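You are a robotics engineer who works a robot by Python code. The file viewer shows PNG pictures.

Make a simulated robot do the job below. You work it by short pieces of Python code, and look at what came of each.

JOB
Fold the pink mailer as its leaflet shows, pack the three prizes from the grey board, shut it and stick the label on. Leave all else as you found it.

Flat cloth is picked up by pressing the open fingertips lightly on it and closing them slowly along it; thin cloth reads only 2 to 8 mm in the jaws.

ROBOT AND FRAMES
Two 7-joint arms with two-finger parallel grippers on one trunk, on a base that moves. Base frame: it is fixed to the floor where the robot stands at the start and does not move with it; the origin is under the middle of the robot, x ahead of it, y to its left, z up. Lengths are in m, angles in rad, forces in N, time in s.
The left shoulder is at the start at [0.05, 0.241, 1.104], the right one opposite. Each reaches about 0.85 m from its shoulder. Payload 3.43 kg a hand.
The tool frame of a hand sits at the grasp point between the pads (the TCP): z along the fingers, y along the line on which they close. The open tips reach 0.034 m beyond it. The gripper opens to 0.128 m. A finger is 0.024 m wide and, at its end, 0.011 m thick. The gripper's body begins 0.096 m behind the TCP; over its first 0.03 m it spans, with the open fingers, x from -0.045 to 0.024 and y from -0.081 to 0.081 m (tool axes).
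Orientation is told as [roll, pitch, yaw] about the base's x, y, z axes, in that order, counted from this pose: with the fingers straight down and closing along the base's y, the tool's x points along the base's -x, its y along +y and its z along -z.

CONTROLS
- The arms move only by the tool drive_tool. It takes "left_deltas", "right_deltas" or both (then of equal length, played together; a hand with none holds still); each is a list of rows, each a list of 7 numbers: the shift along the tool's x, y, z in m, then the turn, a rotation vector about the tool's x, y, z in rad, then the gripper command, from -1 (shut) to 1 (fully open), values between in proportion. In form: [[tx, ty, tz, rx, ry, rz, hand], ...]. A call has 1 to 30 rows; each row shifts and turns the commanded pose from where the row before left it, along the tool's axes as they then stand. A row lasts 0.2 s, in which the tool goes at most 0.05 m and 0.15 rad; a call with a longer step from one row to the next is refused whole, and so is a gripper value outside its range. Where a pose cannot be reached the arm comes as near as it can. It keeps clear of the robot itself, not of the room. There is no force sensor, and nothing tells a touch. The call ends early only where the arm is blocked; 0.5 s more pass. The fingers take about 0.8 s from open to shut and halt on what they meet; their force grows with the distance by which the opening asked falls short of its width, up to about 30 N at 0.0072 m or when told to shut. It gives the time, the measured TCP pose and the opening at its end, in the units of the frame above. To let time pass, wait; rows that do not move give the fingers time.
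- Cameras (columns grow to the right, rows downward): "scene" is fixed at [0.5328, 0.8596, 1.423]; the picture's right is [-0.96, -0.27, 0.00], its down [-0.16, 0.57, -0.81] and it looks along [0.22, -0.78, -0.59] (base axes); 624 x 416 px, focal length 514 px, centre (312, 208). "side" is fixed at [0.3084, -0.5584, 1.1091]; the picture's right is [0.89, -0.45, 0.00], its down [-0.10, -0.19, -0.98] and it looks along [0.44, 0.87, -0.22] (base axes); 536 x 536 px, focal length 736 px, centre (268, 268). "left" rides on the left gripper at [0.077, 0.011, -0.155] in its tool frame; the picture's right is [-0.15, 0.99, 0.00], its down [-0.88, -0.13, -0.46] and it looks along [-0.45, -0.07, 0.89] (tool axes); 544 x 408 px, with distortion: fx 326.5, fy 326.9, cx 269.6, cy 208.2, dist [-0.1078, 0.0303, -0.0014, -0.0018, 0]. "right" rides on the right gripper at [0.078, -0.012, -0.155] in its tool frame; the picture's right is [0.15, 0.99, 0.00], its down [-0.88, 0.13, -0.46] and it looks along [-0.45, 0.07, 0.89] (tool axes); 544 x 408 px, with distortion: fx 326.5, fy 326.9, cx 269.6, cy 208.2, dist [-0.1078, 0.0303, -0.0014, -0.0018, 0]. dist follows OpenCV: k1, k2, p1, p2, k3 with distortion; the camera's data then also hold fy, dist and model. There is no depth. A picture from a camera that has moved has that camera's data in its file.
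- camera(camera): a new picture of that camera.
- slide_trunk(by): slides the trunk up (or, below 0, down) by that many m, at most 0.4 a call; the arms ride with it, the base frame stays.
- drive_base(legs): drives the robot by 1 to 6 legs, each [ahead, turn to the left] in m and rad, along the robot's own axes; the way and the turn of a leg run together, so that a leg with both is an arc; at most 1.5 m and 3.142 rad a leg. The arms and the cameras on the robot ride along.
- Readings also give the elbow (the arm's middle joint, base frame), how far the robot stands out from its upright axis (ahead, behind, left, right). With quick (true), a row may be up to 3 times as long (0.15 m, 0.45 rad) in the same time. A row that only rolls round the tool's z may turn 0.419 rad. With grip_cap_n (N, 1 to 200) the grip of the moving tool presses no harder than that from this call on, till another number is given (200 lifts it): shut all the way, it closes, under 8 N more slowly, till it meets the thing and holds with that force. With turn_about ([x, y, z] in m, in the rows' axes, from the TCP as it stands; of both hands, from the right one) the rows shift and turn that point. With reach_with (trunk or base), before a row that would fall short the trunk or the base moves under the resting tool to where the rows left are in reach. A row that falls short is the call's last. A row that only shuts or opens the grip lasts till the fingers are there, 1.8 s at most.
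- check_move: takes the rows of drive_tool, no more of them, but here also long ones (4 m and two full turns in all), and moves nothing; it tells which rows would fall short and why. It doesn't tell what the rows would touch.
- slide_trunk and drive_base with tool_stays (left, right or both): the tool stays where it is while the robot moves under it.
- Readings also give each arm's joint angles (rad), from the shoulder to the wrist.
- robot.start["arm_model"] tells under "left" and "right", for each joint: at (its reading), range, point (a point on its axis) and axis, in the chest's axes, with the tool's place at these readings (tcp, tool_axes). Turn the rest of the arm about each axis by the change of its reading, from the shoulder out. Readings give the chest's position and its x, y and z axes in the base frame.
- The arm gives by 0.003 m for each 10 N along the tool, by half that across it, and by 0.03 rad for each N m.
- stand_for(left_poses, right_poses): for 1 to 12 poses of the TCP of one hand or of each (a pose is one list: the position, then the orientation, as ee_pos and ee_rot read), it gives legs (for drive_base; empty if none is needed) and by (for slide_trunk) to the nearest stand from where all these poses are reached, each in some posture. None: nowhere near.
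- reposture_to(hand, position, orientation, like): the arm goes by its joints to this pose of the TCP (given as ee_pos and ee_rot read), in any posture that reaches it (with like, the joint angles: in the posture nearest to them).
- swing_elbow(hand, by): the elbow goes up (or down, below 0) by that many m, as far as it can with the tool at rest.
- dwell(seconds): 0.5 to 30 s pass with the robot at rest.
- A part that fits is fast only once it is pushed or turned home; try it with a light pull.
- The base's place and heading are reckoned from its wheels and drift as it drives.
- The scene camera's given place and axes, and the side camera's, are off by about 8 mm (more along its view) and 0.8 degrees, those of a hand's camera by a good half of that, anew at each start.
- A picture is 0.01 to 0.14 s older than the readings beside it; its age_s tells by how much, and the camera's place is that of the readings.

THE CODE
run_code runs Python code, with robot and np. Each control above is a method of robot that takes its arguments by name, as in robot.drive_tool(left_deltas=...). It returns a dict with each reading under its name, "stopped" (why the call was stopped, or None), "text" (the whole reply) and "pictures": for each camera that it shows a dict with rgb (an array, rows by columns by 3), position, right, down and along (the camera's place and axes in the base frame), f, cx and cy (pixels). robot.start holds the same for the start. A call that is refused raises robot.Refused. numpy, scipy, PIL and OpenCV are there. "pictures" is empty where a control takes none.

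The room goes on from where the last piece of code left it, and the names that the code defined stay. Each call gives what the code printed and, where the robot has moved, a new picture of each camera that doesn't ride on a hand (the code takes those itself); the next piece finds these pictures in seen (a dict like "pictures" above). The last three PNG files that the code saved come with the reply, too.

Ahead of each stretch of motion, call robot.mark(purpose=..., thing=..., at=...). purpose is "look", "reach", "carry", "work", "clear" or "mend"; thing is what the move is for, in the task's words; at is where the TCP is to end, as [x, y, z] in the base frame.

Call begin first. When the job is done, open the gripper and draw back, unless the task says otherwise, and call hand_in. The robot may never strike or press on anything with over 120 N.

Request:
begin()

```text
The code runs in /workdir/runs/start0.
time_s: 0.0
left_ee_pos: [0.4581, 0.3307, 1.0337]
left_ee_rot: [0.0, -0.003, 0.004]
left_opening: 0.1281
left_joint angles: [-0.565, 2.344, 0.649, 1.623, 2.199, -1.478, 0.482]
left_elbow: [0.1841, 0.4543, 1.2838]
right_ee_pos: [0.3723, -0.0217, 0.995]
right_ee_rot: [0.0, -0.002, 0.0]
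right_opening: 0.1282
right_joint angles: [1.606, 0.257, -1.196, 1.805, -1.442, 1.936, -1.564]
right_elbow: [0.3522, -0.3012, 1.1205]
trunk travel left (down, up): [-0.275, 0.126]
robot x, y, heading: [0.0034, -0.0009, 0.004]
stands out: [0.503, 0.28, 0.528, 0.361]
chest position: [-0.0003, 0.0003, 1.1043]
chest axes: [[1.0, 0.0, 0.0], [0.0, 1.0, 0.0], [0.0, 0.0, 1.0]]
at 0 s; pictures: scene, side
```

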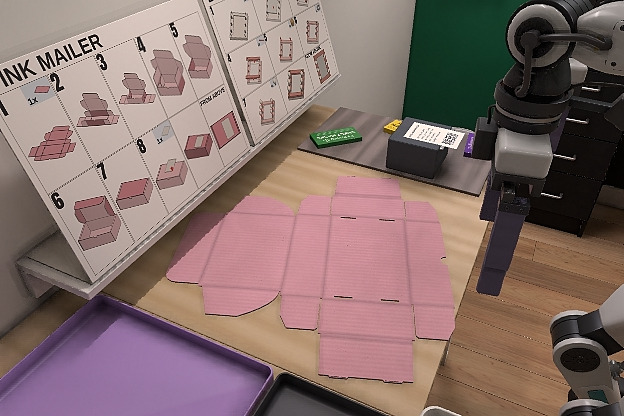

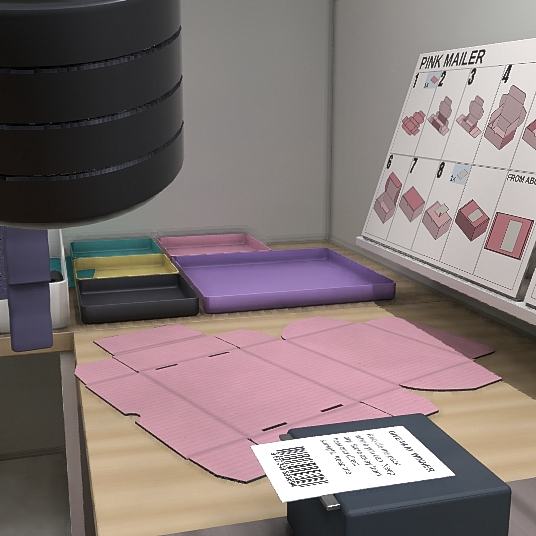

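```python
import numpy as np, cv2, os
from PIL import Image
print(os.getcwd())
s=robot.start
for k,v in s.items():
    if k!='pictures': print(k, v)
for k,p in s['pictures'].items():
    print(k,{a:b for a,b in p.items() if a!='rgb'})
def save(p,name,scale=1,crop=None):
    im=p['rgb'] if isinstance(p,dict) else p
    if crop: im=im[crop[1]:crop[3],crop[0]:crop[2]]
    im=cv2.resize(im,None,fx=scale,fy=scale,interpolation=cv2.INTER_CUBIC)
    Image.fromarray(im).save(name)
save(s['pictures']['scene'],'a.png',4,(0,0,350,290))
L=robot.camera(camera='left'); R=robot.camera(camera='right')
save(L['pictures']['left'],'l.png',2); save(R['pictures']['right'],'r.png',2)
print(L['text'])
print({a:b for a,b in L['pictures']['left'].items() if a!='rgb'})
```

```text
/workdir/runs/start0
stopped None
text time_s: 0.0
left_ee_pos: [0.4581, 0.3307, 1.0337]
left_ee_rot: [0.0, -0.003, 0.004]
left_opening: 0.1281
left_joint angles: [-0.565, 2.344, 0.649, 1.623, 2.199, -1.478, 0.482]
left_elbow: [0.1841, 0.4543, 1.2838]
right_ee_pos: [0.3723, -0.0217, 0.995]
right_ee_rot: [0.0, -0.002, 0.0]
right_opening: 0.1282
right_joint angles: [1.606, 0.257, -1.196, 1.805, -1.442, 1.936, -1.564]
right_elbow: [0.3522, -0.3012, 1.1205]
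trunk travel left (down, up): [-0.275, 0.126]
robot x, y, heading: [0.0034, -0.0009, 0.004]
stands out: [0.503, 0.28, 0.528, 0.361]
chest position: [-0.0003, 0.0003, 1.1043]
chest axes: [[1.0, 0.0, 0.0], [0.0, 1.0, 0.0], [0.0, 0.0, 1.0]]
time_s 0.0
left_ee_pos [0.4581, 0.3307, 1.0337]
left_ee_rot [0.0, -0.003, 0.004]
left_opening 0.1281
left_joint angles [-0.565, 2.344, 0.649, 1.623, 2.199, -1.478, 0.482]
left_elbow [0.1841, 0.4543, 1.2838]
right_ee_pos [0.3723, -0.0217, 0.995]
right_ee_rot [0.0, -0.002, 0.0]
right_opening 0.1282
right_joint angles [1.606, 0.257, -1.196, 1.805, -1.442, 1.936, -1.564]
right_elbow [0.3522, -0.3012, 1.1205]
trunk travel left (down, up) [-0.275, 0.126]
robot x, y, heading [0.0034, -0.0009, 0.004]
stands out [0.503, 0.28, 0.528, 0.361]
chest position [-0.0003, 0.0003, 1.1043]
chest axes [[1.0, 0.0, 0.0], [0.0, 1.0, 0.0], [0.0, 0.0, 1.0]]
arm_model {'left': {'at': [-0.56479, 2.34433, 0.64909, 1.62403, 2.19911, -1.4776, 0.48119], 'range': [[-1.15192, 2.96706], [-0.40143, 2.56563], [-2.56563, 2.56563], [0.03491, 2.51327], [-2.86234, 2.86234], [-2.00713, 2.00713], [-3.00197, 3.00197]], 'point': [[0.05, 0.1768, 0.0], [0.05, 0.2412, 0.0], [0.0848, 0.3077, 0.0549], [0.184, 0.4545, 0.1817], [0.2772, 0.4242, 0.1846], [0.4574, 0.3304, 0.1657], [0.4575, 0.3304, 0.1107]], 'axis': [[0.0, -1.0, 0.0], [0.8447, 0.0, -0.5353], [-0.374, -0.7154, -0.5902], [0.2055, 0.5566, -0.805], [-0.8832, 0.4597, 0.0924], [-0.4618, -0.887, -0.0009], [-0.001, -0.0005, 1.0]], 'slides': [False, False, False, False, False, False, False], 'tcp': [0.4577, 0.3305, -0.0703], 'tool_axes': [[-1.0, -0.0011, -0.001], [-0.0011, 1.0, 0.0005], [0.001, 0.0005, -1.0]]}, 'right': {'at': [1.60588, 0.25604, -1.19468, 1.80467, -1.44199, 1.93609, -1.56294], 'range': [[-1.15192, 2.96706], [-0.40143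, 2.56563], [-2.56563, 2.56563], [0.03491, 2.51327], [-2.86234, 2.86234], [-2.00713, 2.00713], [-3.00197, 3.00197]], 'point': [[0.05, -0.1767, 0.0], [0.05, -0.2411, 0.0], [0.1399, -0.2647, 0.0032], [0.3542, -0.3017, 0.018], [0.3733, -0.2128, 0.0547], [0.3717, -0.0222, 0.1276], [0.3717, -0.0222, 0.0726]], 'axis': [[0.0, -1.0, 0.0], [0.0351, 0.0, -0.9994], [0.9668, -0.2533, 0.0339], [-0.1256, -0.3553, 0.9263], [-0.0076, 0.934, 0.3572], [-1.0, -0.0081, -0.0001], [0.0001, 0.0, -1.0]], 'slides': [False, False, False, False, False, False, False], 'tcp': [0.3717, -0.0222, -0.1084], 'tool_axes': [[-1.0, -0.0002, -0.0001], [-0.0002, 1.0, 0.0], [0.0001, 0.0, -1.0]]}}
scene {'position': array([0.5328, 0.8596, 1.423 ]), 'right': array([-0.9634, -0.2682,  0.    ]), 'down': array([-0.1586,  0.5697, -0.8064]), 'along': array([ 0.2163, -0.7768, -0.5914]), 'f': 513.7, 'cx': 312.0, 'cy': 208.0, 'age_s': 0.086}
right {'position': array([ 0.2951, -0.0332,  1.1507]), 'right': array([-1.481e-01,  9.890e-01, -2.000e-04]), 'down': array([0.8804, 0.132 , 0.4556]), 'along': array([ 0.4506,  0.0673, -0.8902]), 'f': 326.5, 'cx': 269.6, 'cy': 208.2, 'fy': 326.9, 'dist': array([-0.1078,  0.0303, -0.0014, -0.0018,  0.    ]), 'model': 'radial', 'age_s': 0.048}
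left {'position': array([0.3803, 0.3416, 1.1887]), 'right': array([ 1.437e-01,  9.896e-01, -6.000e-04]), 'down': array([ 0.8803, -0.1276,  0.457 ]), 'along': array([ 0.4521, -0.0662, -0.8895]), 'f': 326.5, 'cx': 269.6, 'cy': 208.2, 'fy': 326.9, 'dist': array([-0.1078,  0.0303, -0.0014, -0.0018,  0.    ]), 'model': 'radial', 'age_s': 0.021}
side {'position': array([ 0.3084, -0.5584,  1.1091]), 'right': array([ 0.8921, -0.4518,  0.    ]), 'down': array([-0.0974, -0.1923, -0.9765]), 'along': array([ 0.4411,  0.8712, -0.2155]), 'f': 736.3, 'cx': 268.0, 'cy': 268.0, 'age_s': 0.092}
taken
{'position': array([0.3803, 0.3416, 1.1887]), 'right': array([ 1.437e-01,  9.896e-01, -6.000e-04]), 'down': array([ 0.8803, -0.1276,  0.457 ]), 'along': array([ 0.4521, -0.0662, -0.8895]), 'f': 326.5, 'cx': 269.6, 'cy': 208.2, 'fy': 326.9, 'dist': array([-0.1078,  0.0303, -0.0014, -0.0018,  0.    ]), 'model': 'radial', 'age_s': 0.021}
at 0 s; pictures: a.png, l.png, r.png
```

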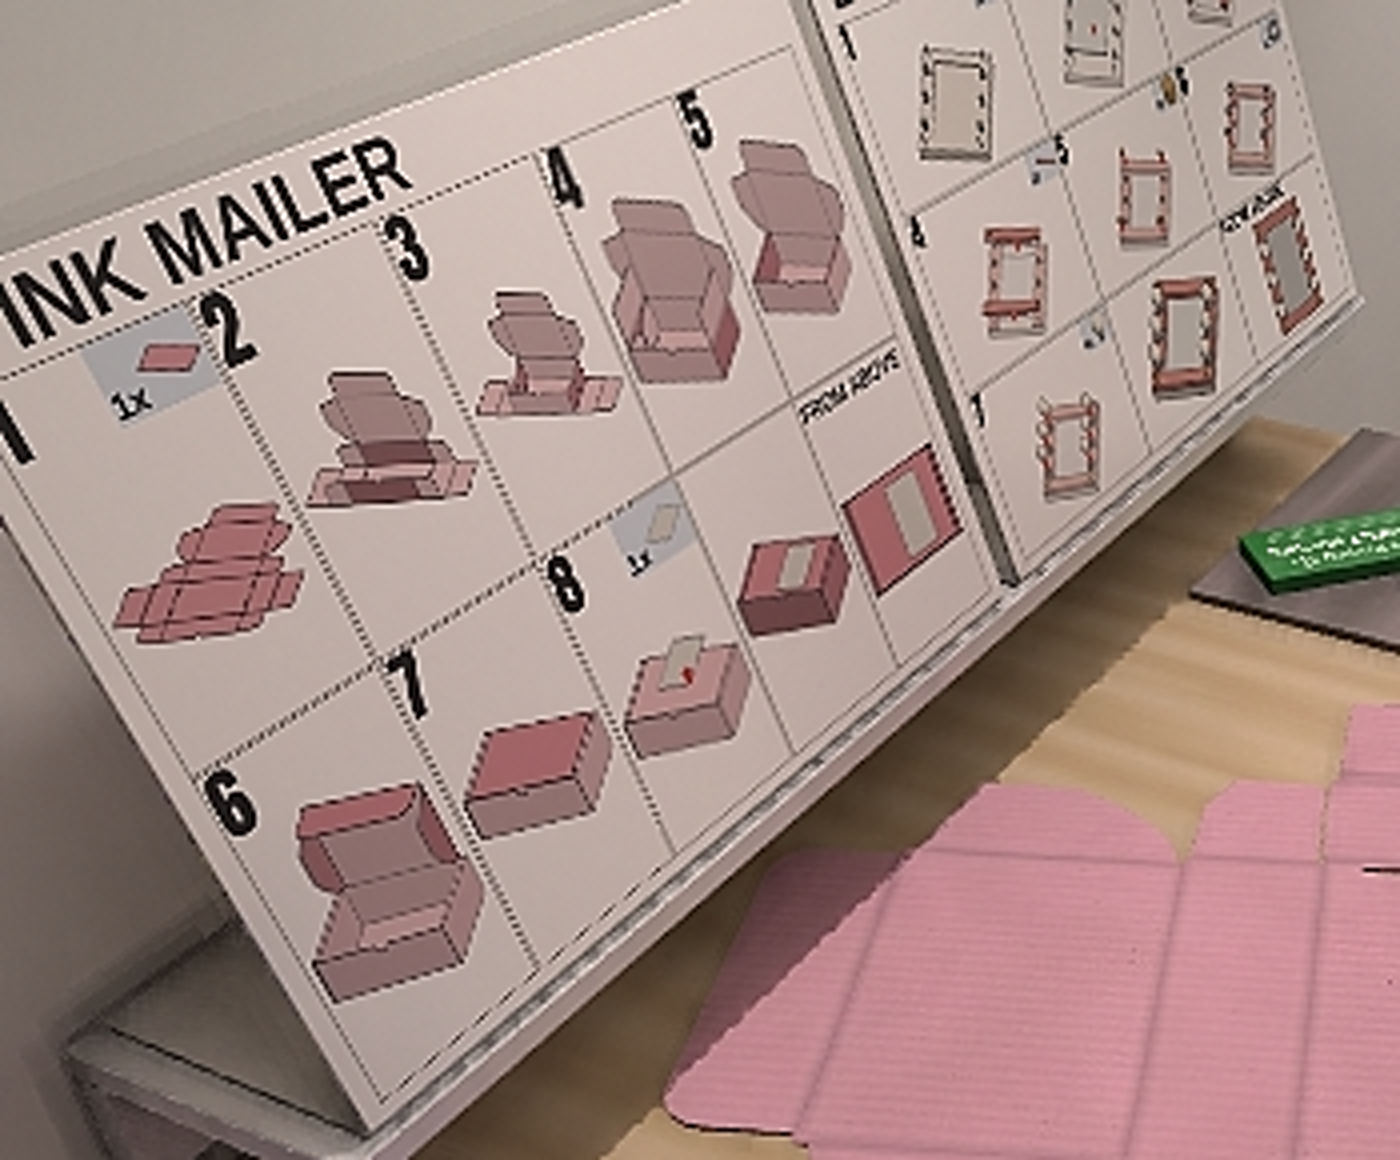

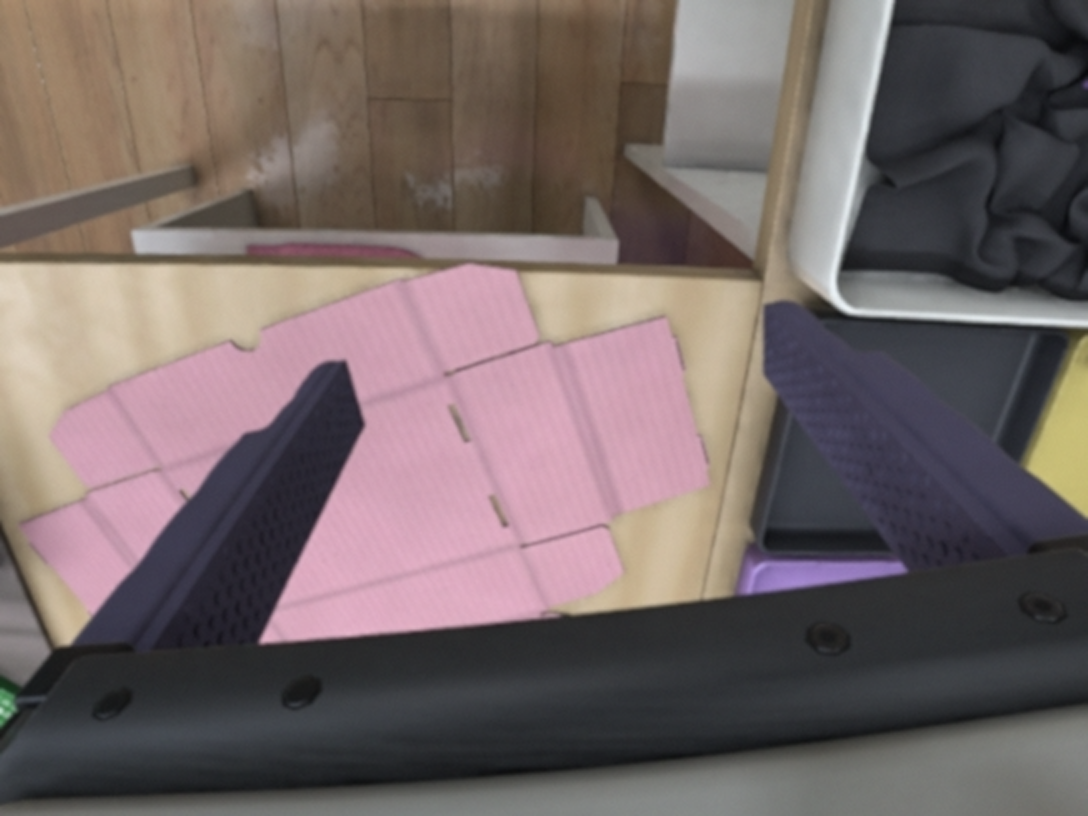

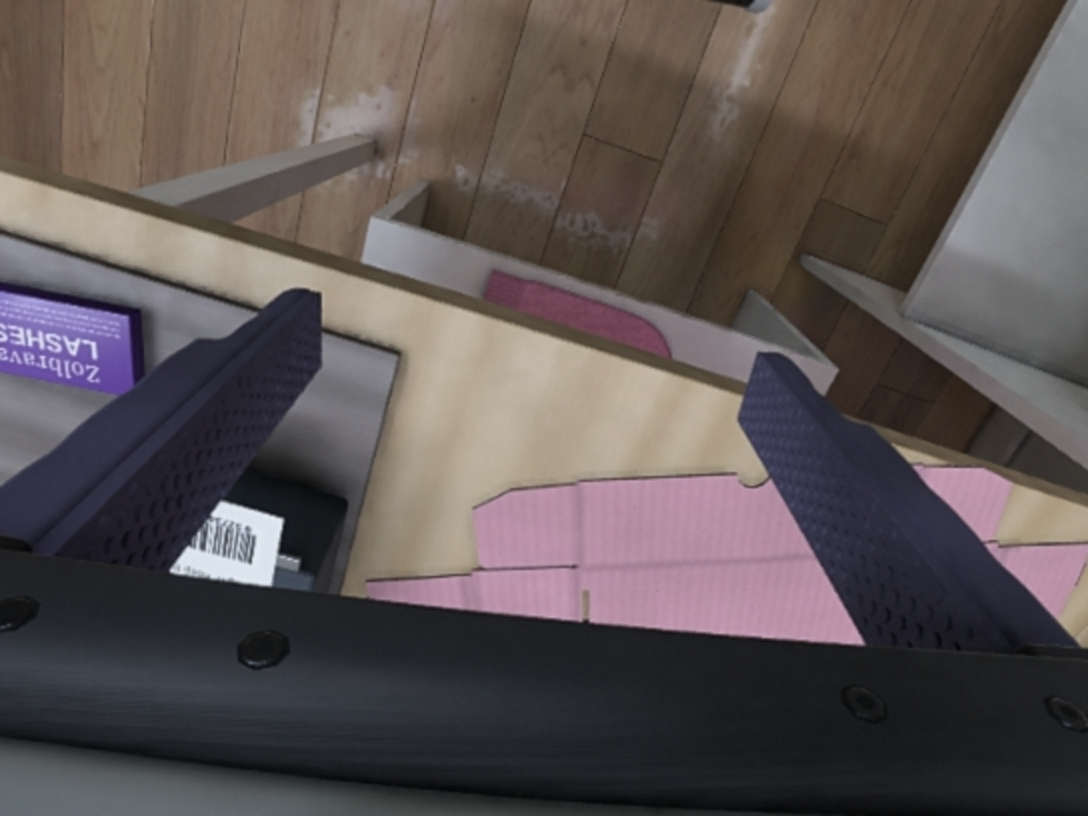

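```python
P0=dict(s['pictures']); P0['left']=L['pictures']['left']; P0['right']=R['pictures']['right']
# average multiple scene pics for noise reduction
def avg(cam,n=6):
    ps=[robot.camera(camera=cam)['pictures'][cam] for _ in range(n)]
    p=dict(ps[0]); p['rgb']=np.mean([q['rgb'].astype(float) for q in ps],0).round().astype(np.uint8); return p
sc=avg('scene'); sd=avg('side')
save(sd,'a.png',6,(360,40,536,290))
save(sc,'b.png',4,(150,150,480,400))
save(sd,'c.png',3,(60,290,536,536))
```

```text
at 0 s; pictures: a.png, b.png, c.png
```

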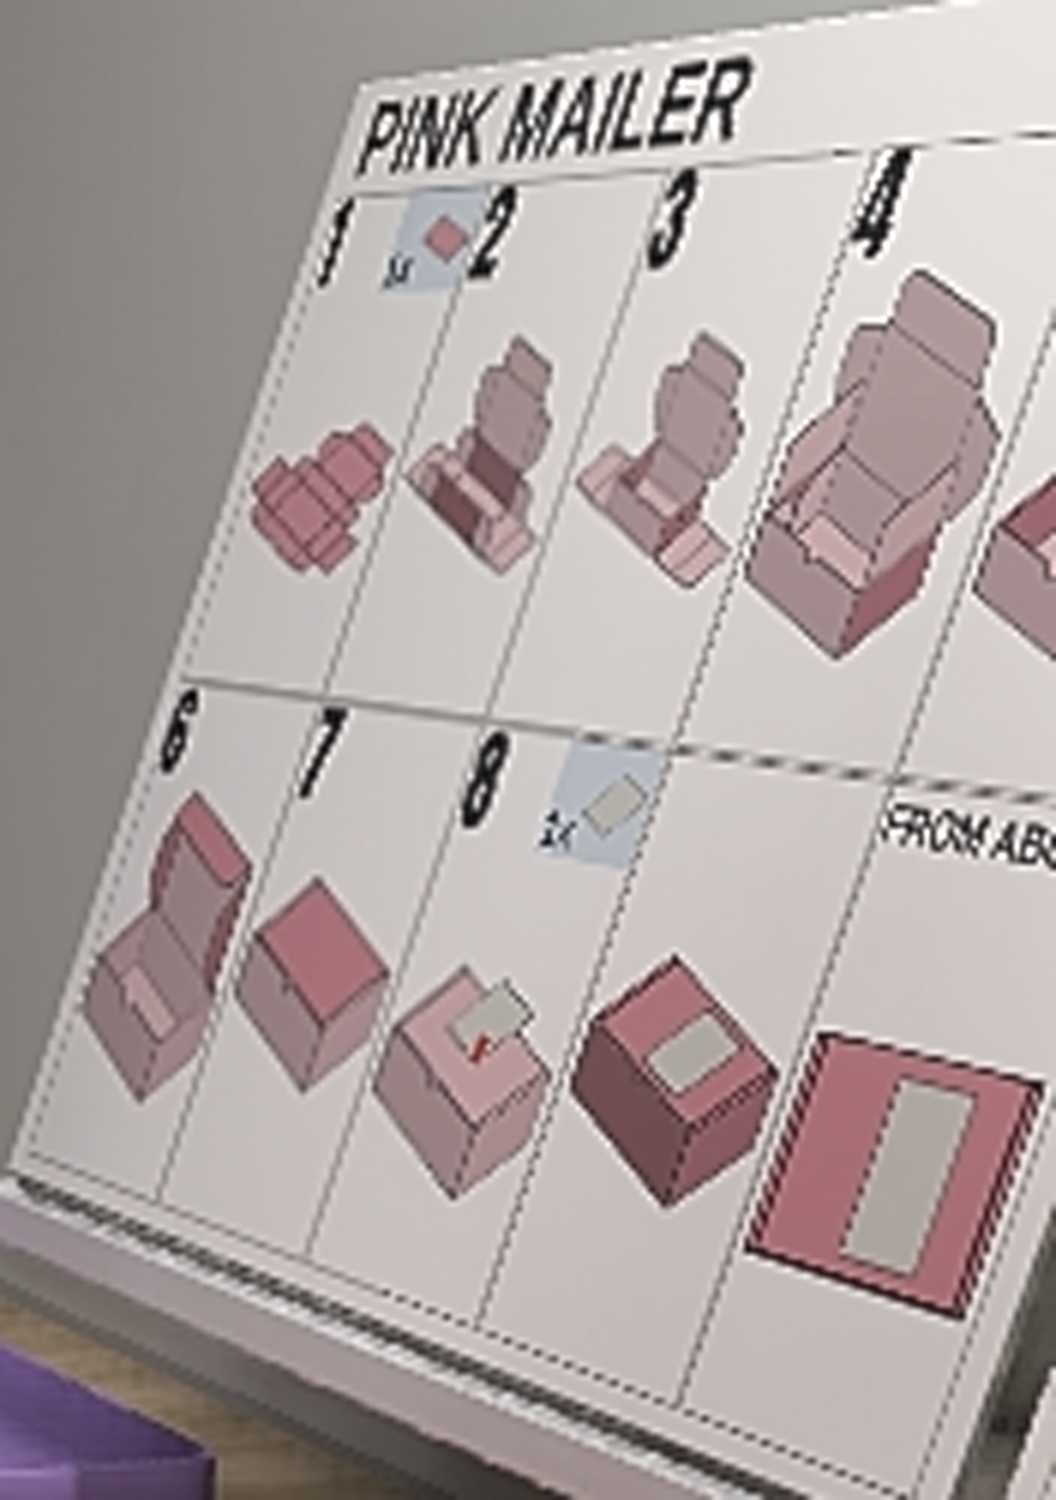

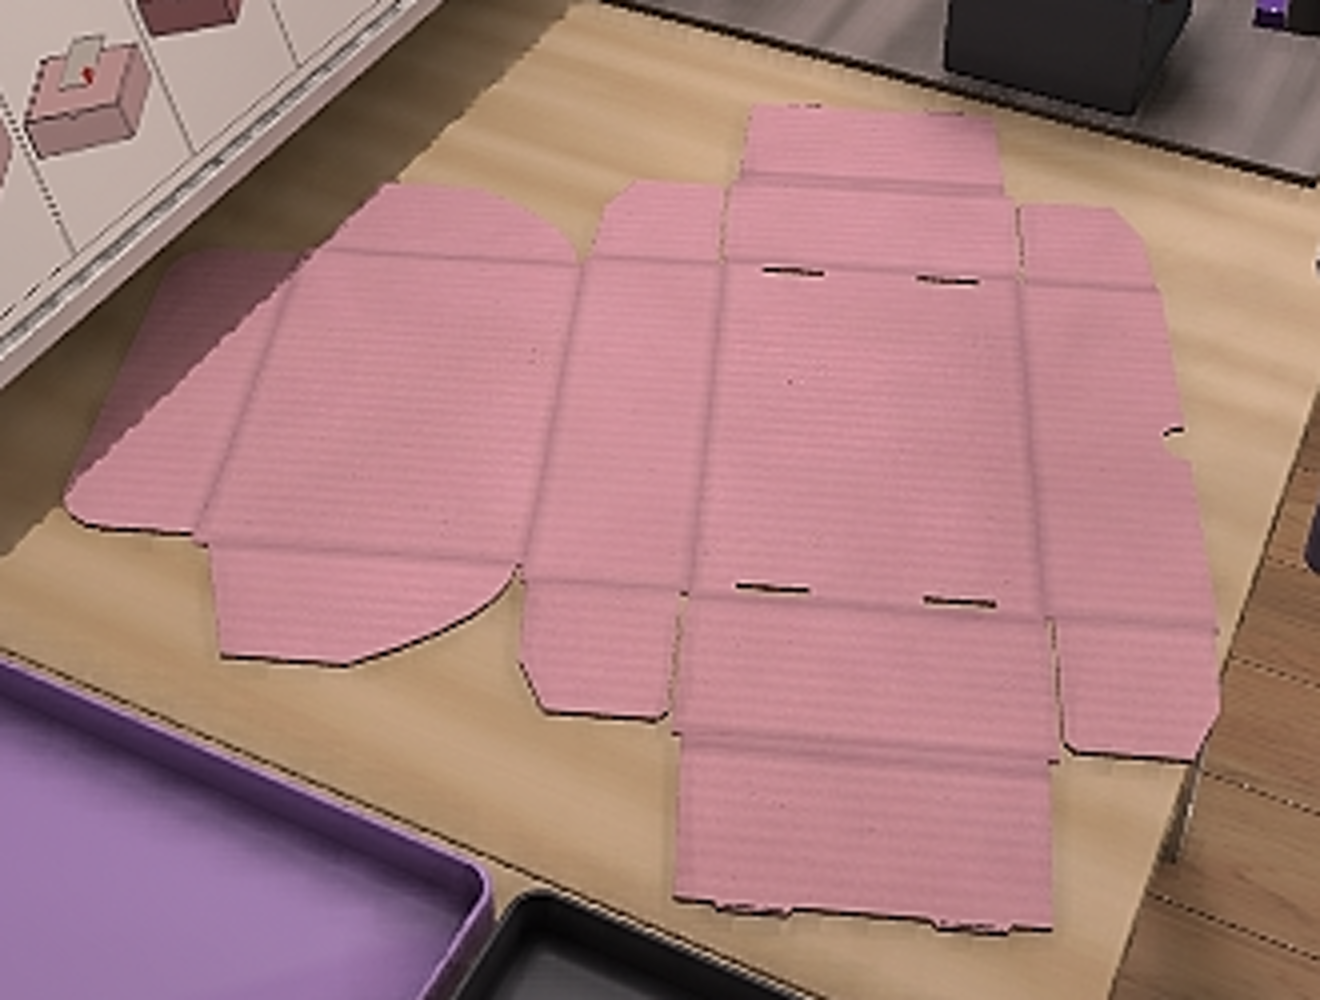

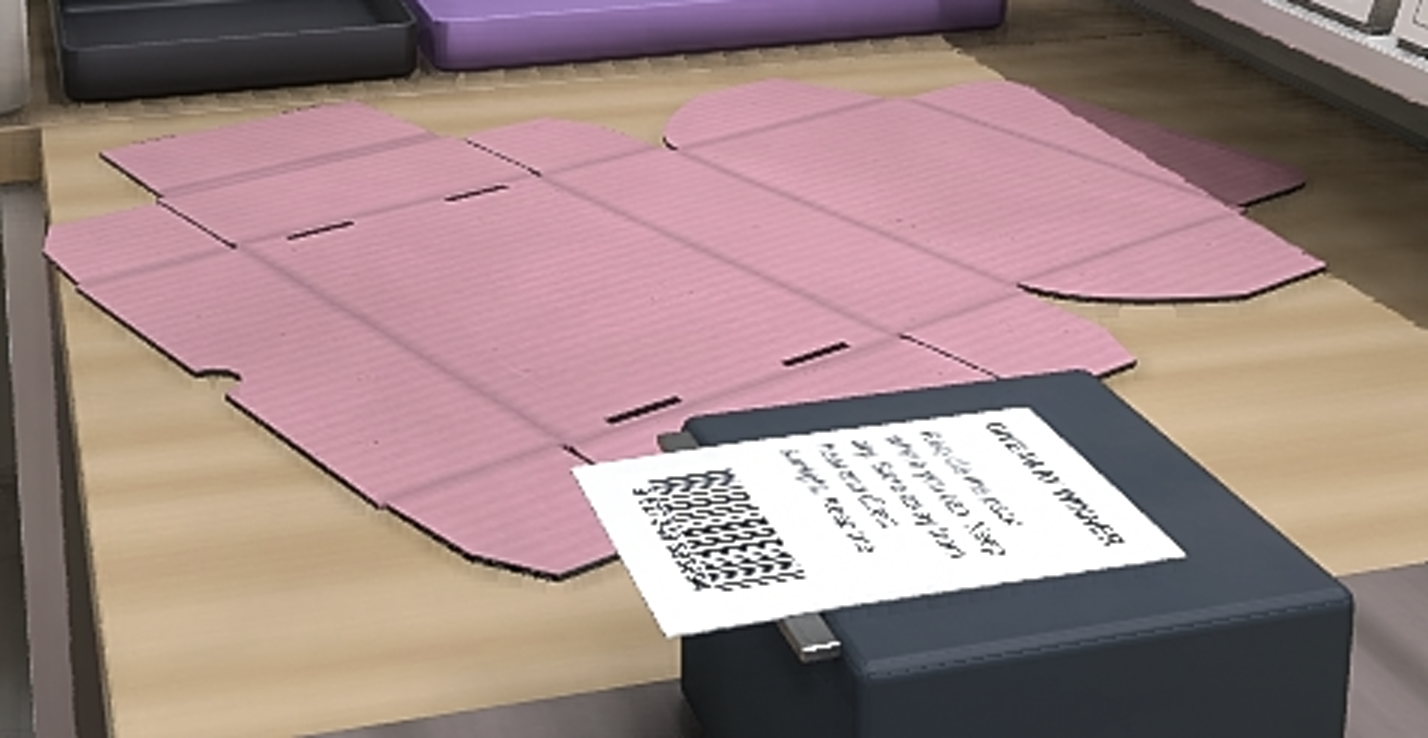

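```python
def ray(p,u,v):
    if 'dist' in p:
        K=np.array([[p['f'],0,p['cx']],[0,p['fy'],p['cy']],[0,0,1]])
        x,y=cv2.undistortPointsIter(np.array([[[u,v]]],float),K,np.array(p['dist']),None,None,(3,50,1e-9))[0,0]
    else:
        x=(u-p['cx'])/p['f']; y=(v-p['cy'])/p['f']
    d=p['along']+x*p['right']+y*p['down']
    return np.array(p['position']),d/np.linalg.norm(d)
def proj(p,X):
    X=np.atleast_2d(np.array(X,float))-p['position']
    z=X@p['along']; x=X@p['right']/z; y=X@p['down']/z
    if 'dist' in p:
        k1,k2,p1,p2,k3=p['dist']; r2=x*x+y*y; c=1+k1*r2+k2*r2*r2
        x,y=x*c+2*p1*x*y+p2*(r2+2*x*x), y*c+p1*(r2+2*y*y)+2*p2*x*y
        return np.c_[p['cx']+p['f']*x,p['cy']+p['fy']*y]
    return np.c_[p['cx']+p['f']*x,p['cy']+p['f']*y]
def onz(p,u,v,z):
    o,d=ray(p,u,v); return o+d*(z-o[2])/d[2]
def tri(obs):
    A=np.zeros((3,3)); b=np.zeros(3); rs=[]
    for p,u,v in obs:
        o,d=ray(p,u,v); M=np.eye(3)-np.outer(d,d); A+=M; b+=M@o; rs.append((o,M))
    X=np.linalg.solve(A,b)
    return X,[np.linalg.norm(M@(X-o)) for o,M in rs]
np.set_printoptions(precision=4,suppress=True,linewidth=150)
b_=lambda u,v:(sc,150+u/4,150+v/4)
c_=lambda u,v:(sd,60+u/3,290+v/3)
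l_=lambda u,v:(P0['left'],u/2,v/2)
r_=lambda u,v:(P0['right'],u/2,v/2)
obs={'FL':[b_(1048,617),c_(236,246),l_(446,374)],
'BL':[b_(686,594),c_(541,175),l_(521,547)],
'FR':[b_(1021,280),c_(566,446),l_(160,469),r_(579,567)],
'BR':[b_(722,261),c_(901,336)],
'Lin_f':[b_(1052,930),c_(100,155),l_(666,316)],
'Lin_b':[b_(674,897),c_(352,102),l_(710,484)],
'Rin_f':[b_(995,116),l_(20,524),r_(366,581)],
'notchR':[b_(1184,428),c_(226,396),l_(229,342),r_(736,473)],
'earFRtip':[b_(1113,208),c_(556,578),l_(50,435),r_(473,508)],
}
for k,o in obs.items(): print(k,*tri(o))
for k,o in obs.items():
    if len(o)>2 and k not in('Rin_f',): print(k,'sc+sd',tri(o[:2])[0],'sc+l',tri([o[0],o[2]])[0],'sd+l',tri([o[1],o[2]])[0], 'l+r', tri(o[2:4])[0] if len(o)>3 else '')
```

```text
FL [0.5391 0.2541 0.7991] [np.float64(0.007132688771938841), np.float64(0.007195773104557705), np.float64(0.0028847679716028397)]
BL [0.685  0.2797 0.7983] [np.float64(0.006896455438245671), np.float64(0.00641042896541544), np.float64(0.003628310245530289)]
FR [0.5798 0.0339 0.8011] [np.float64(0.008673610657731576), np.float64(0.007343026644507408), np.float64(0.002054376414451608), np.float64(0.004095358387150639)]
BR [0.7224 0.0507 0.8   ] [np.float64(0.004394763689442088), np.float64(0.004394763689442111)]
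Lin_f [0.5204 0.3998 0.7973] [np.float64(0.007144119320004547), np.float64(0.007311865392276153), np.float64(0.0017598318515928508)]
Lin_b [0.6504 0.4232 0.798 ] [np.float64(0.005563865798486141), np.float64(0.006083823419310709), np.float64(0.0028615983412539872)]
Rin_f [ 0.6082 -0.1022  0.8075] [np.float64(0.004969083781432241), np.float64(0.005927183645655005), np.float64(0.0047145599162561145)]
notchR [0.4943 0.1213 0.7995] [np.float64(0.0082822227987285), np.float64(0.007716960271200485), np.float64(0.001730392441562778), np.float64(0.0025292253517881762)]
earFRtip [ 0.542 -0.041  0.8  ] [np.float64(0.00924251100734573), np.float64(0.006293316775678604), np.float64(0.0034654821874241636), np.float64(0.003132363094856289)]
FL sc+sd [0.5384 0.2499 0.7989] sc+l [0.5335 0.26   0.8082] sd+l [0.5438 0.2558 0.7963] l+r 
BL sc+sd [0.684  0.2749 0.7977] sc+l [0.6775 0.2854 0.8068] sd+l [0.6912 0.2822 0.7956] l+r 
FR sc+sd [0.5772 0.0256 0.7998] sc+l [0.5713 0.0494 0.816 ] sd+l [0.5848 0.0318 0.7972] l+r [0.5802 0.0372 0.8032]
Lin_f sc+sd [0.5201 0.3974 0.7967] sc+l [0.516  0.4018 0.8024] sd+l [0.5251 0.4018 0.7946] l+r 
Lin_b sc+sd [0.6502 0.4197 0.7971] sc+l [0.6451 0.4254 0.8034] sd+l [0.6558 0.4267 0.7948] l+r 
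notchR sc+sd [0.493  0.116  0.7983] sc+l [0.4894 0.1311 0.8115] sd+l [0.4993 0.1195 0.7966] l+r [0.4945 0.1232 0.8012]
earFRtip sc+sd [ 0.5388 -0.0484  0.8001] sc+l [ 0.5335 -0.0157  0.8205] sd+l [ 0.5466 -0.0415  0.7964] l+r [ 0.5448 -0.0391  0.7986]
at 0 s; pictures: none, as the robot has not moved
```

```python
from scipy.optimize import least_squares
from scipy.spatial.transform import Rotation as Rot
def corr(p,e):
    q=dict(p); 
    Rc=np.array([p['right'],p['down'],p['along']]).T
    u,_,vt=np.linalg.svd(Rc); Rc=u@vt
    q['position']=np.array(p['position'])+Rc@e[:3]
    R2=Rc@Rot.from_rotvec(e[3:]).as_matrix()
    q['right'],q['down'],q['along']=R2.T
    return q
obs2=dict(obs)
obs2.update({
'slotLF_f':[b_(996,604),c_(288,238),l_(451,404)],
'slotLF_b':[b_(924,599),c_(353,223),l_(467,442)],
'slotLB_f':[b_(809,590),c_(446,200),l_(492,495)],
'slotLB_b':[b_(736,585),c_(508,186),l_(506,528)],
'slotRF_f':[b_(978,282),c_(608,419),r_(585,590)],
'slotRF_b':[b_(917,278),c_(680,400)],
'slotRB_f':[b_(823,273),c_(783,362)],
'slotRB_b':[b_(763,270),c_(847,345)],
'lidR':[b_(386,184),c_(1325,264)],
'tuckR':[b_(580,264),c_(1020,285)],
'earFL':[b_(1192,760),l_(516,270)],
'earFL2':[b_(1221,700),c_(45,249),l_(471,263)],
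'earFR2':[b_(1145,243),c_(470,553),l_(65,411),r_(513,488)],
'frontR':[b_(1160,292),c_(382,507),l_(110,388),r_(577,482)],
})
obs2['earFRtip']=[b_(1113,208),c_(556,576),l_(50,435),r_(473,508)]
names={id(sc):0,id(sd):1,id(P0['left']):2,id(P0['right']):3}
cams=[sc,sd,P0['left'],P0['right']]
keys=list(obs2)
X0=np.array([tri(obs2[k])[0][:2] for k in keys])
def res(x):
    E=x[:24].reshape(4,6); z=x[24]; XY=x[25:].reshape(-1,2)
    C=[corr(c,e) for c,e in zip(cams,E)]
    r=[]
    for k,xy in zip(keys,XY):
        for p,u,v in obs2[k]:
            i=names[id(p)]
            off=0.5 if i>=2 else 0
            r+=list((proj(C[i],[*xy,z])[0]-[u,v])/0.6)
    for i in range(4):
        sp,sr=(0.005,0.008) if i<2 else (0.003,0.005)
        r+=list(E[i,:3]/sp)+list(E[i,3:]/sr)
    return np.array(r)
o=least_squares(res,np.r_[np.zeros(24),0.8,X0.ravel()],loss='soft_l1')
E=o.x[:24].reshape(4,6); print(E, o.x[24], np.sqrt(np.mean(o.fun**2)))
cov=np.linalg.inv(o.jac.T@o.jac); print('sd',np.sqrt(np.diag(cov))[24:29])
for k,xy in zip(keys,o.x[25:].reshape(-1,2)): print(k,xy)
ECAM=dict(zip(['scene','side','left','right'],E))
ZB=o.x[24]
def ortho(p,z,x0,x1,y0,y1,res=0.0005,grid=0.05):
    xs=np.arange(x1,x0,-res); ys=np.arange(y1,y0,-res)
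    Xg,Yg=np.meshgrid(xs,ys,indexing='ij')
    uv=proj(p,np.c_[Xg.ravel(),Yg.ravel(),np.full(Xg.size,z)]).reshape(*Xg.shape,2).astype(np.float32)-0.5
    im=cv2.remap(p['rgb'],uv[...,0],uv[...,1],cv2.INTER_CUBIC)
    if grid:
        for x in np.arange(np.ceil(x0/grid)*grid,x1,grid):
            r=int(round((x1-x)/res)); cv2.line(im,(0,r),(im.shape[1],r),(0,255,255),1); cv2.putText(im,'%.2f'%x,(2,r-2),0,0.45,(0,0,255),1)
        for y in np.arange(np.ceil(y0/grid)*grid,y1,grid):
            c=int(round((y1-y)/res)); cv2.line(im,(c,0),(c,im.shape[0]),(0,255,255),1); cv2.putText(im,'%.2f'%y,(c+2,12),0,0.45,(0,0,255),1)
    return im
SC=corr(sc,E[0]); SD=corr(sd,E[1])
Image.fromarray(ortho(SC,ZB,0.4,1.1,-0.55,0.55,0.0008)).save('a.png')
```

```text
[[-0.0007  0.0003  0.0027 -0.0023 -0.0083 -0.0072]
 [-0.0024 -0.0037 -0.0037 -0.0013 -0.006   0.0007]
 [ 0.0009 -0.0001 -0.0023  0.0008 -0.0019 -0.0007]
 [-0.0003  0.0002  0.0059  0.0023  0.0003  0.0043]] 0.8002404248261878 0.6967634095906197
sd [0.0038 0.0027 0.0024 0.0032 0.0026]
FL [0.5386 0.257 ]
BL [0.6843 0.2836]
FR [0.5806 0.0351]
BR [0.7258 0.0615]
Lin_f [0.5188 0.402 ]
Lin_b [0.6486 0.4265]
Rin_f [ 0.6146 -0.1068]
notchR [0.4943 0.1215]
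earFRtip [ 0.5427 -0.0393]
slotLF_f [0.56   0.2559]
slotLF_b [0.5894 0.2609]
slotLB_f [0.6349 0.2701]
slotLB_b [0.6652 0.2751]
slotRF_f [0.6004 0.0444]
slotRF_b [0.6294 0.0489]
slotRB_f [0.6754 0.0593]
slotRB_b [0.7042 0.0633]
lidR [0.9127 0.0462]
tuckR [0.7938 0.0827]
earFL [0.477  0.3135]
earFL2 [0.469  0.2867]
earFR2 [ 0.5254 -0.0164]
frontR [0.5138 0.0235]
at 0 s; pictures: a.png
```

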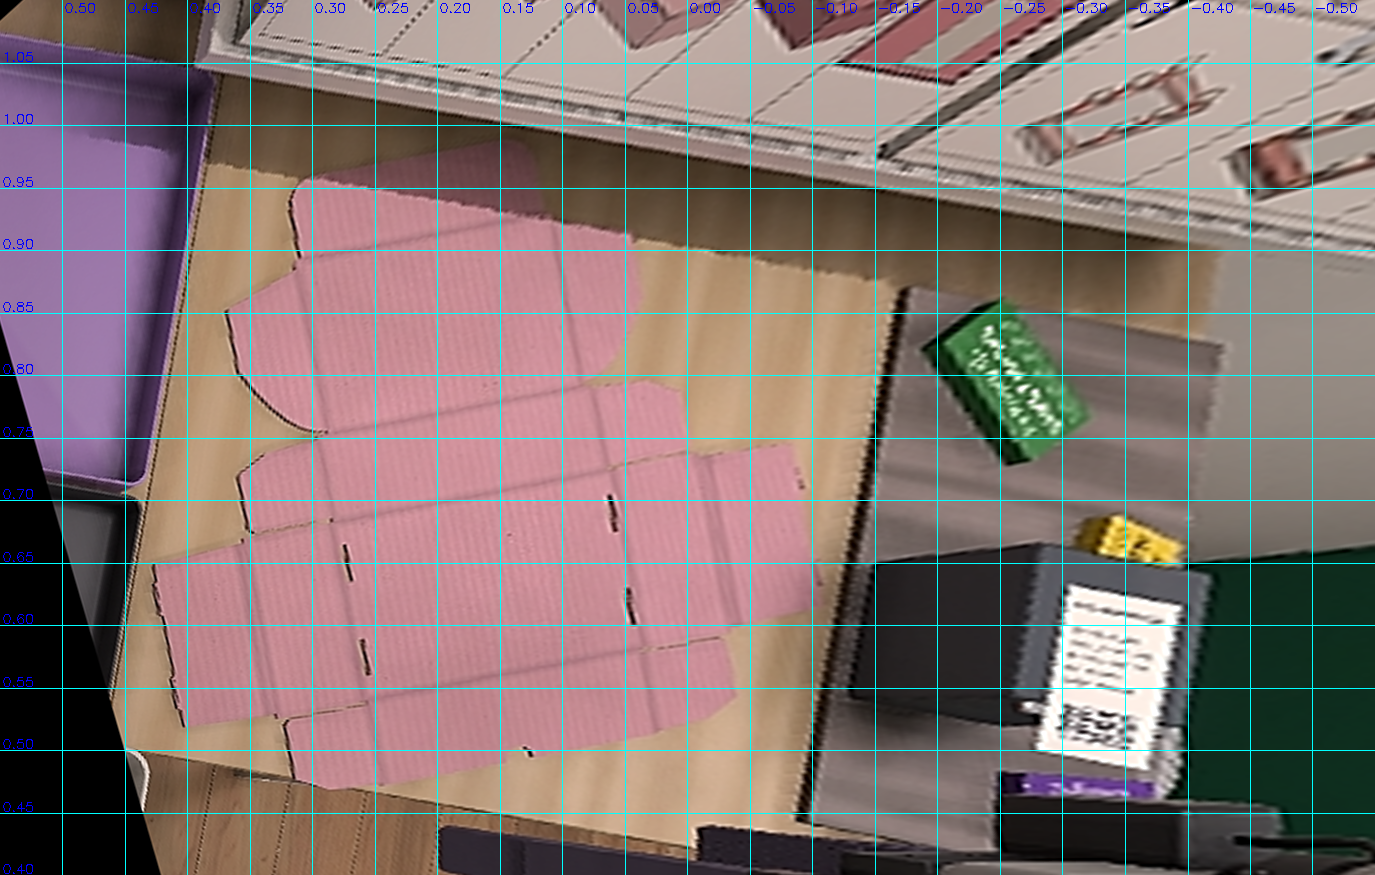

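```python
XY=dict(zip(keys,o.x[25:].reshape(-1,2)))
C0=(XY['FL']+XY['BL']+XY['FR']+XY['BR'])/4
vb=(XY['FL']+XY['BL']-XY['FR']-XY['BR']); va=(XY['BL']+XY['BR']-XY['FL']-XY['FR'])
print(C0,np.degrees(np.arctan2(-vb[0],vb[1])),np.degrees(np.arctan2(va[1],va[0])),np.linalg.norm(va)/2,np.linalg.norm(vb)/2)
TH=np.radians(10.55)
def Rz(t): return Rot.from_euler('z',t).as_matrix()
def ortho2(p,org,th,z,a0,a1,b0,b1,res=0.0005,grid=0.02,gridcol=(0,255,255)):
    xs=np.arange(a1,a0,-res); ys=np.arange(b1,b0,-res)
    Xg,Yg=np.meshgrid(xs,ys,indexing='ij')
    W=np.c_[Xg.ravel(),Yg.ravel(),np.zeros(Xg.size)]@Rz(th).T+[org[0],org[1],z]
    uv=proj(p,W).reshape(*Xg.shape,2).astype(np.float32)-0.5
    im=cv2.remap(p['rgb'],uv[...,0],uv[...,1],cv2.INTER_CUBIC)
    if grid:
        ov=im.copy()
        for x in np.arange(np.ceil(a0/grid)*grid,a1,grid):
            r=int(round((a1-x)/res)); cv2.line(ov,(0,r),(im.shape[1],r),gridcol,1); cv2.putText(im,'%d'%round(x*1000),(2,r-2),0,0.4,(0,0,255),1);cv2.putText(ov,'%d'%round(x*1000),(2,r-2),0,0.4,(0,0,255),1)
        for y in np.arange(np.ceil(b0/grid)*grid,b1,grid):
            c=int(round((b1-y)/res)); cv2.line(ov,(c,0),(c,im.shape[0]),gridcol,1); cv2.putText(im,'%d'%round(y*1000),(c+2,12),0,0.35,(0,0,255),1);cv2.putText(ov,'%d'%round(y*1000),(c+2,12),0,0.35,(0,0,255),1)
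        im=(0.7*im+0.3*ov).astype(np.uint8)
    return im
Image.fromarray(ortho2(SC,C0,TH,ZB,-0.2,0.4,-0.3,0.3,0.0005)).save('a.png')
Image.fromarray(ortho2(corr(P0['left'],E[2]),C0,TH,ZB,-0.2,0.2,-0.3,0.3,0.0005)).save('b.png')
Image.fromarray(ortho2(SD,C0,TH,ZB,-0.2,0.4,-0.3,0.3,0.0005)).save('c.png')
```

```text
[0.6323 0.1593] 10.658144416426964 10.323024138172782 0.14790927473357876 0.22589356806458283
at 0 s; pictures: a.png, b.png, c.png
```

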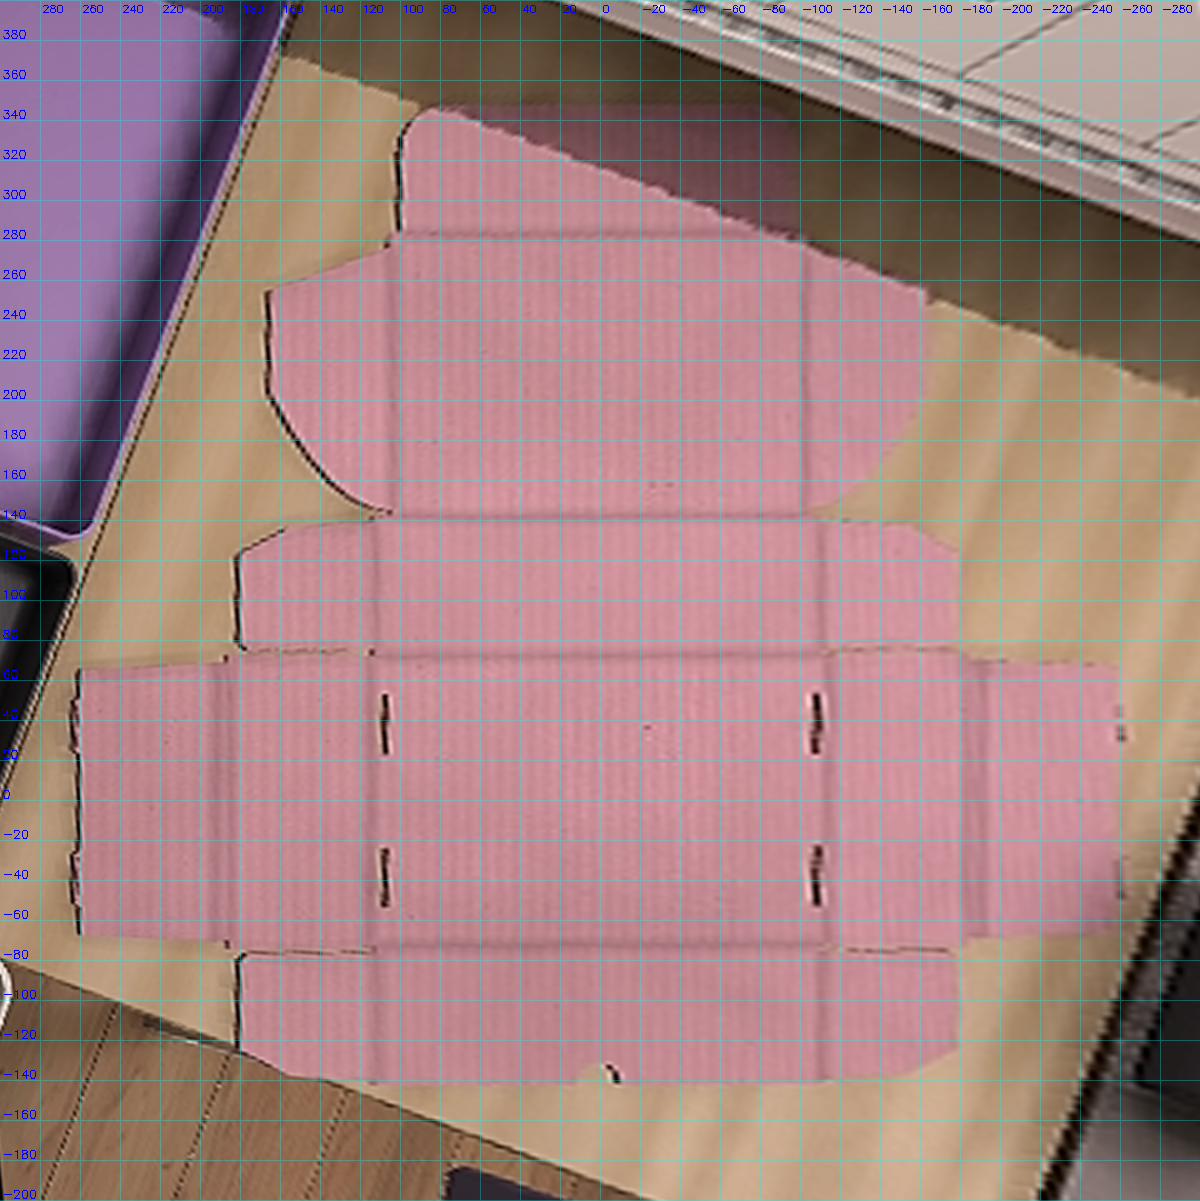

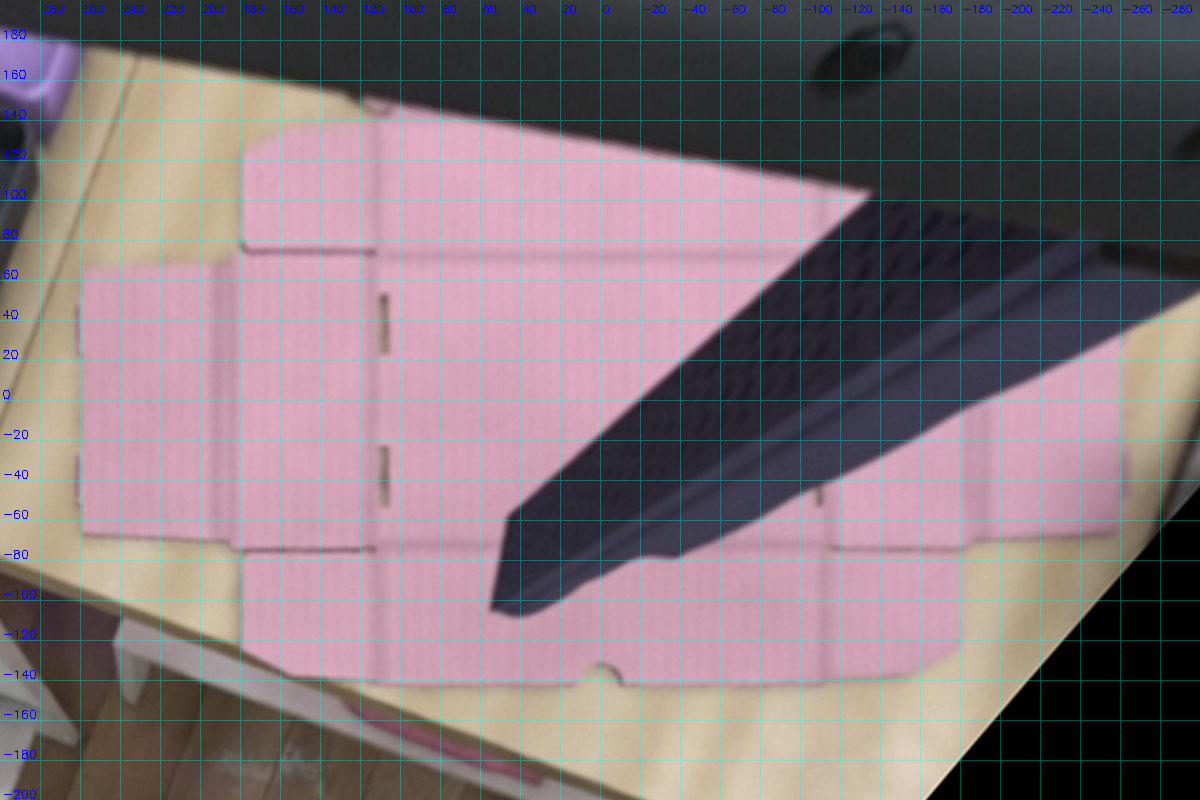

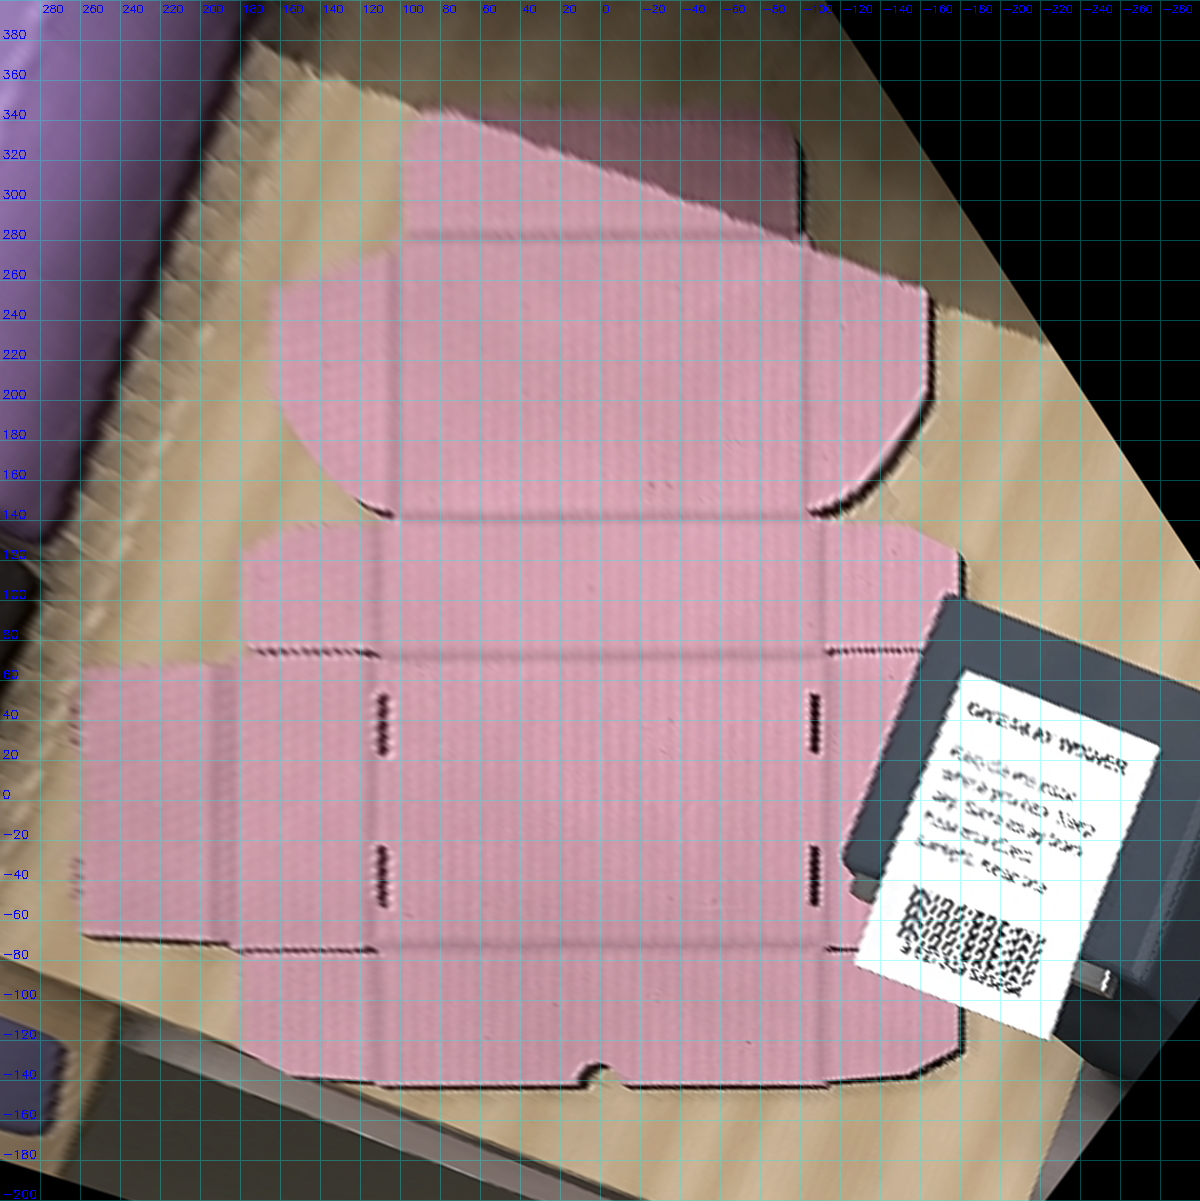

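```python
LC=corr(P0['left'],E[2]); RC=corr(P0['right'],E[3])
print('rack R',tri([(RC,371/2,218/2),(LC,133/2,231/2)]))
print('rack L',tri([(RC,838/2,372/2),(LC,617/2,238/2)]))
print('rack R foot',tri([(RC,429/2,183/2),(LC,252/2,191/2)]))
print('rack L foot',tri([(RC,750/2,291/2),(LC,587/2,198/2)]))
print('leg foot',tri([(RC,373/2,140/2),(LC,192/2,170/2)]))
print('panel foot',tri([(RC,802/2,257/2),(LC,625/2,146/2)]))
print('cab',tri([(RC,903/2,314/2),(LC,664/2,166/2)]))
for z in (0,0.05,0.1,0.2,0.3): print(z,onz(RC,760/2,10/2,z),onz(RC,715/2,2/2,z), onz(RC,1075/2,2/2,z), onz(LC,676/2,2/2,z))
print('table edge',onz(LC,0,258/2,0.798),onz(LC,755/2,281/2,0.798),onz(RC,0,170/2,0.798),onz(RC,1087/2,503/2,0.798))
save(sc,'a.png',5,(290,90,520,210))
save(sc,'b.png',3,(0,60,360,330))
save(sd,'c.png',3,(200,180,536,420))
```

```text
rack R (array([ 0.4608, -0.2096,  0.353 ]), [np.float64(0.00216506693723997), np.float64(0.0021650669372398116)])
rack L (array([0.5669, 0.4123, 0.3612]), [np.float64(0.0030070586596067563), np.float64(0.003007058659606882)])
rack R foot (array([ 0.4644, -0.1944, -0.0065]), [np.float64(0.0014172306143020862), np.float64(0.0014172306143021172)])
rack L foot (array([ 0.5672,  0.398 , -0.0036]), [np.float64(4.807556423893326e-05), np.float64(4.80755642389121e-05)])
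leg foot (array([ 0.409 , -0.2938, -0.0103]), [np.float64(8.949049285315546e-05), np.float64(8.949049285315657e-05)])
panel foot (array([0.4891, 0.4724, 0.0034]), [np.float64(0.0009208878265797736), np.float64(0.0009208878265799618)])
cab (array([0.4845, 0.4814, 0.3448]), [np.float64(0.0021637860563232434), np.float64(0.002163786056323201)])
0 [0.1248 0.2922 0.    ] [0.1264 0.2196 0.    ] [0.0175 0.7977 0.    ] [0.2788 0.5762 0.    ]
0.05 [0.1324 0.278  0.05  ] [0.1339 0.2086 0.05  ] [0.0297 0.7615 0.05  ] [0.283  0.5664 0.05  ]
0.1 [0.1399 0.2638 0.1   ] [0.1414 0.1976 0.1   ] [0.0419 0.7252 0.1   ] [0.2872 0.5566 0.1   ]
0.2 [0.155  0.2354 0.2   ] [0.1564 0.1755 0.2   ] [0.0664 0.6527 0.2   ] [0.2957 0.537  0.2   ]
0.3 [0.1702 0.207  0.3   ] [0.1713 0.1534 0.3   ] [0.0909 0.5802 0.3   ] [0.3041 0.5174 0.3   ]
table edge [ 0.4172 -0.0121  0.798 ] [0.5044 0.4588 0.798 ] [ 0.3691 -0.3114  0.798 ] [0.4855 0.3815 0.798 ]
at 0 s; pictures: a.png, b.png, c.png
```

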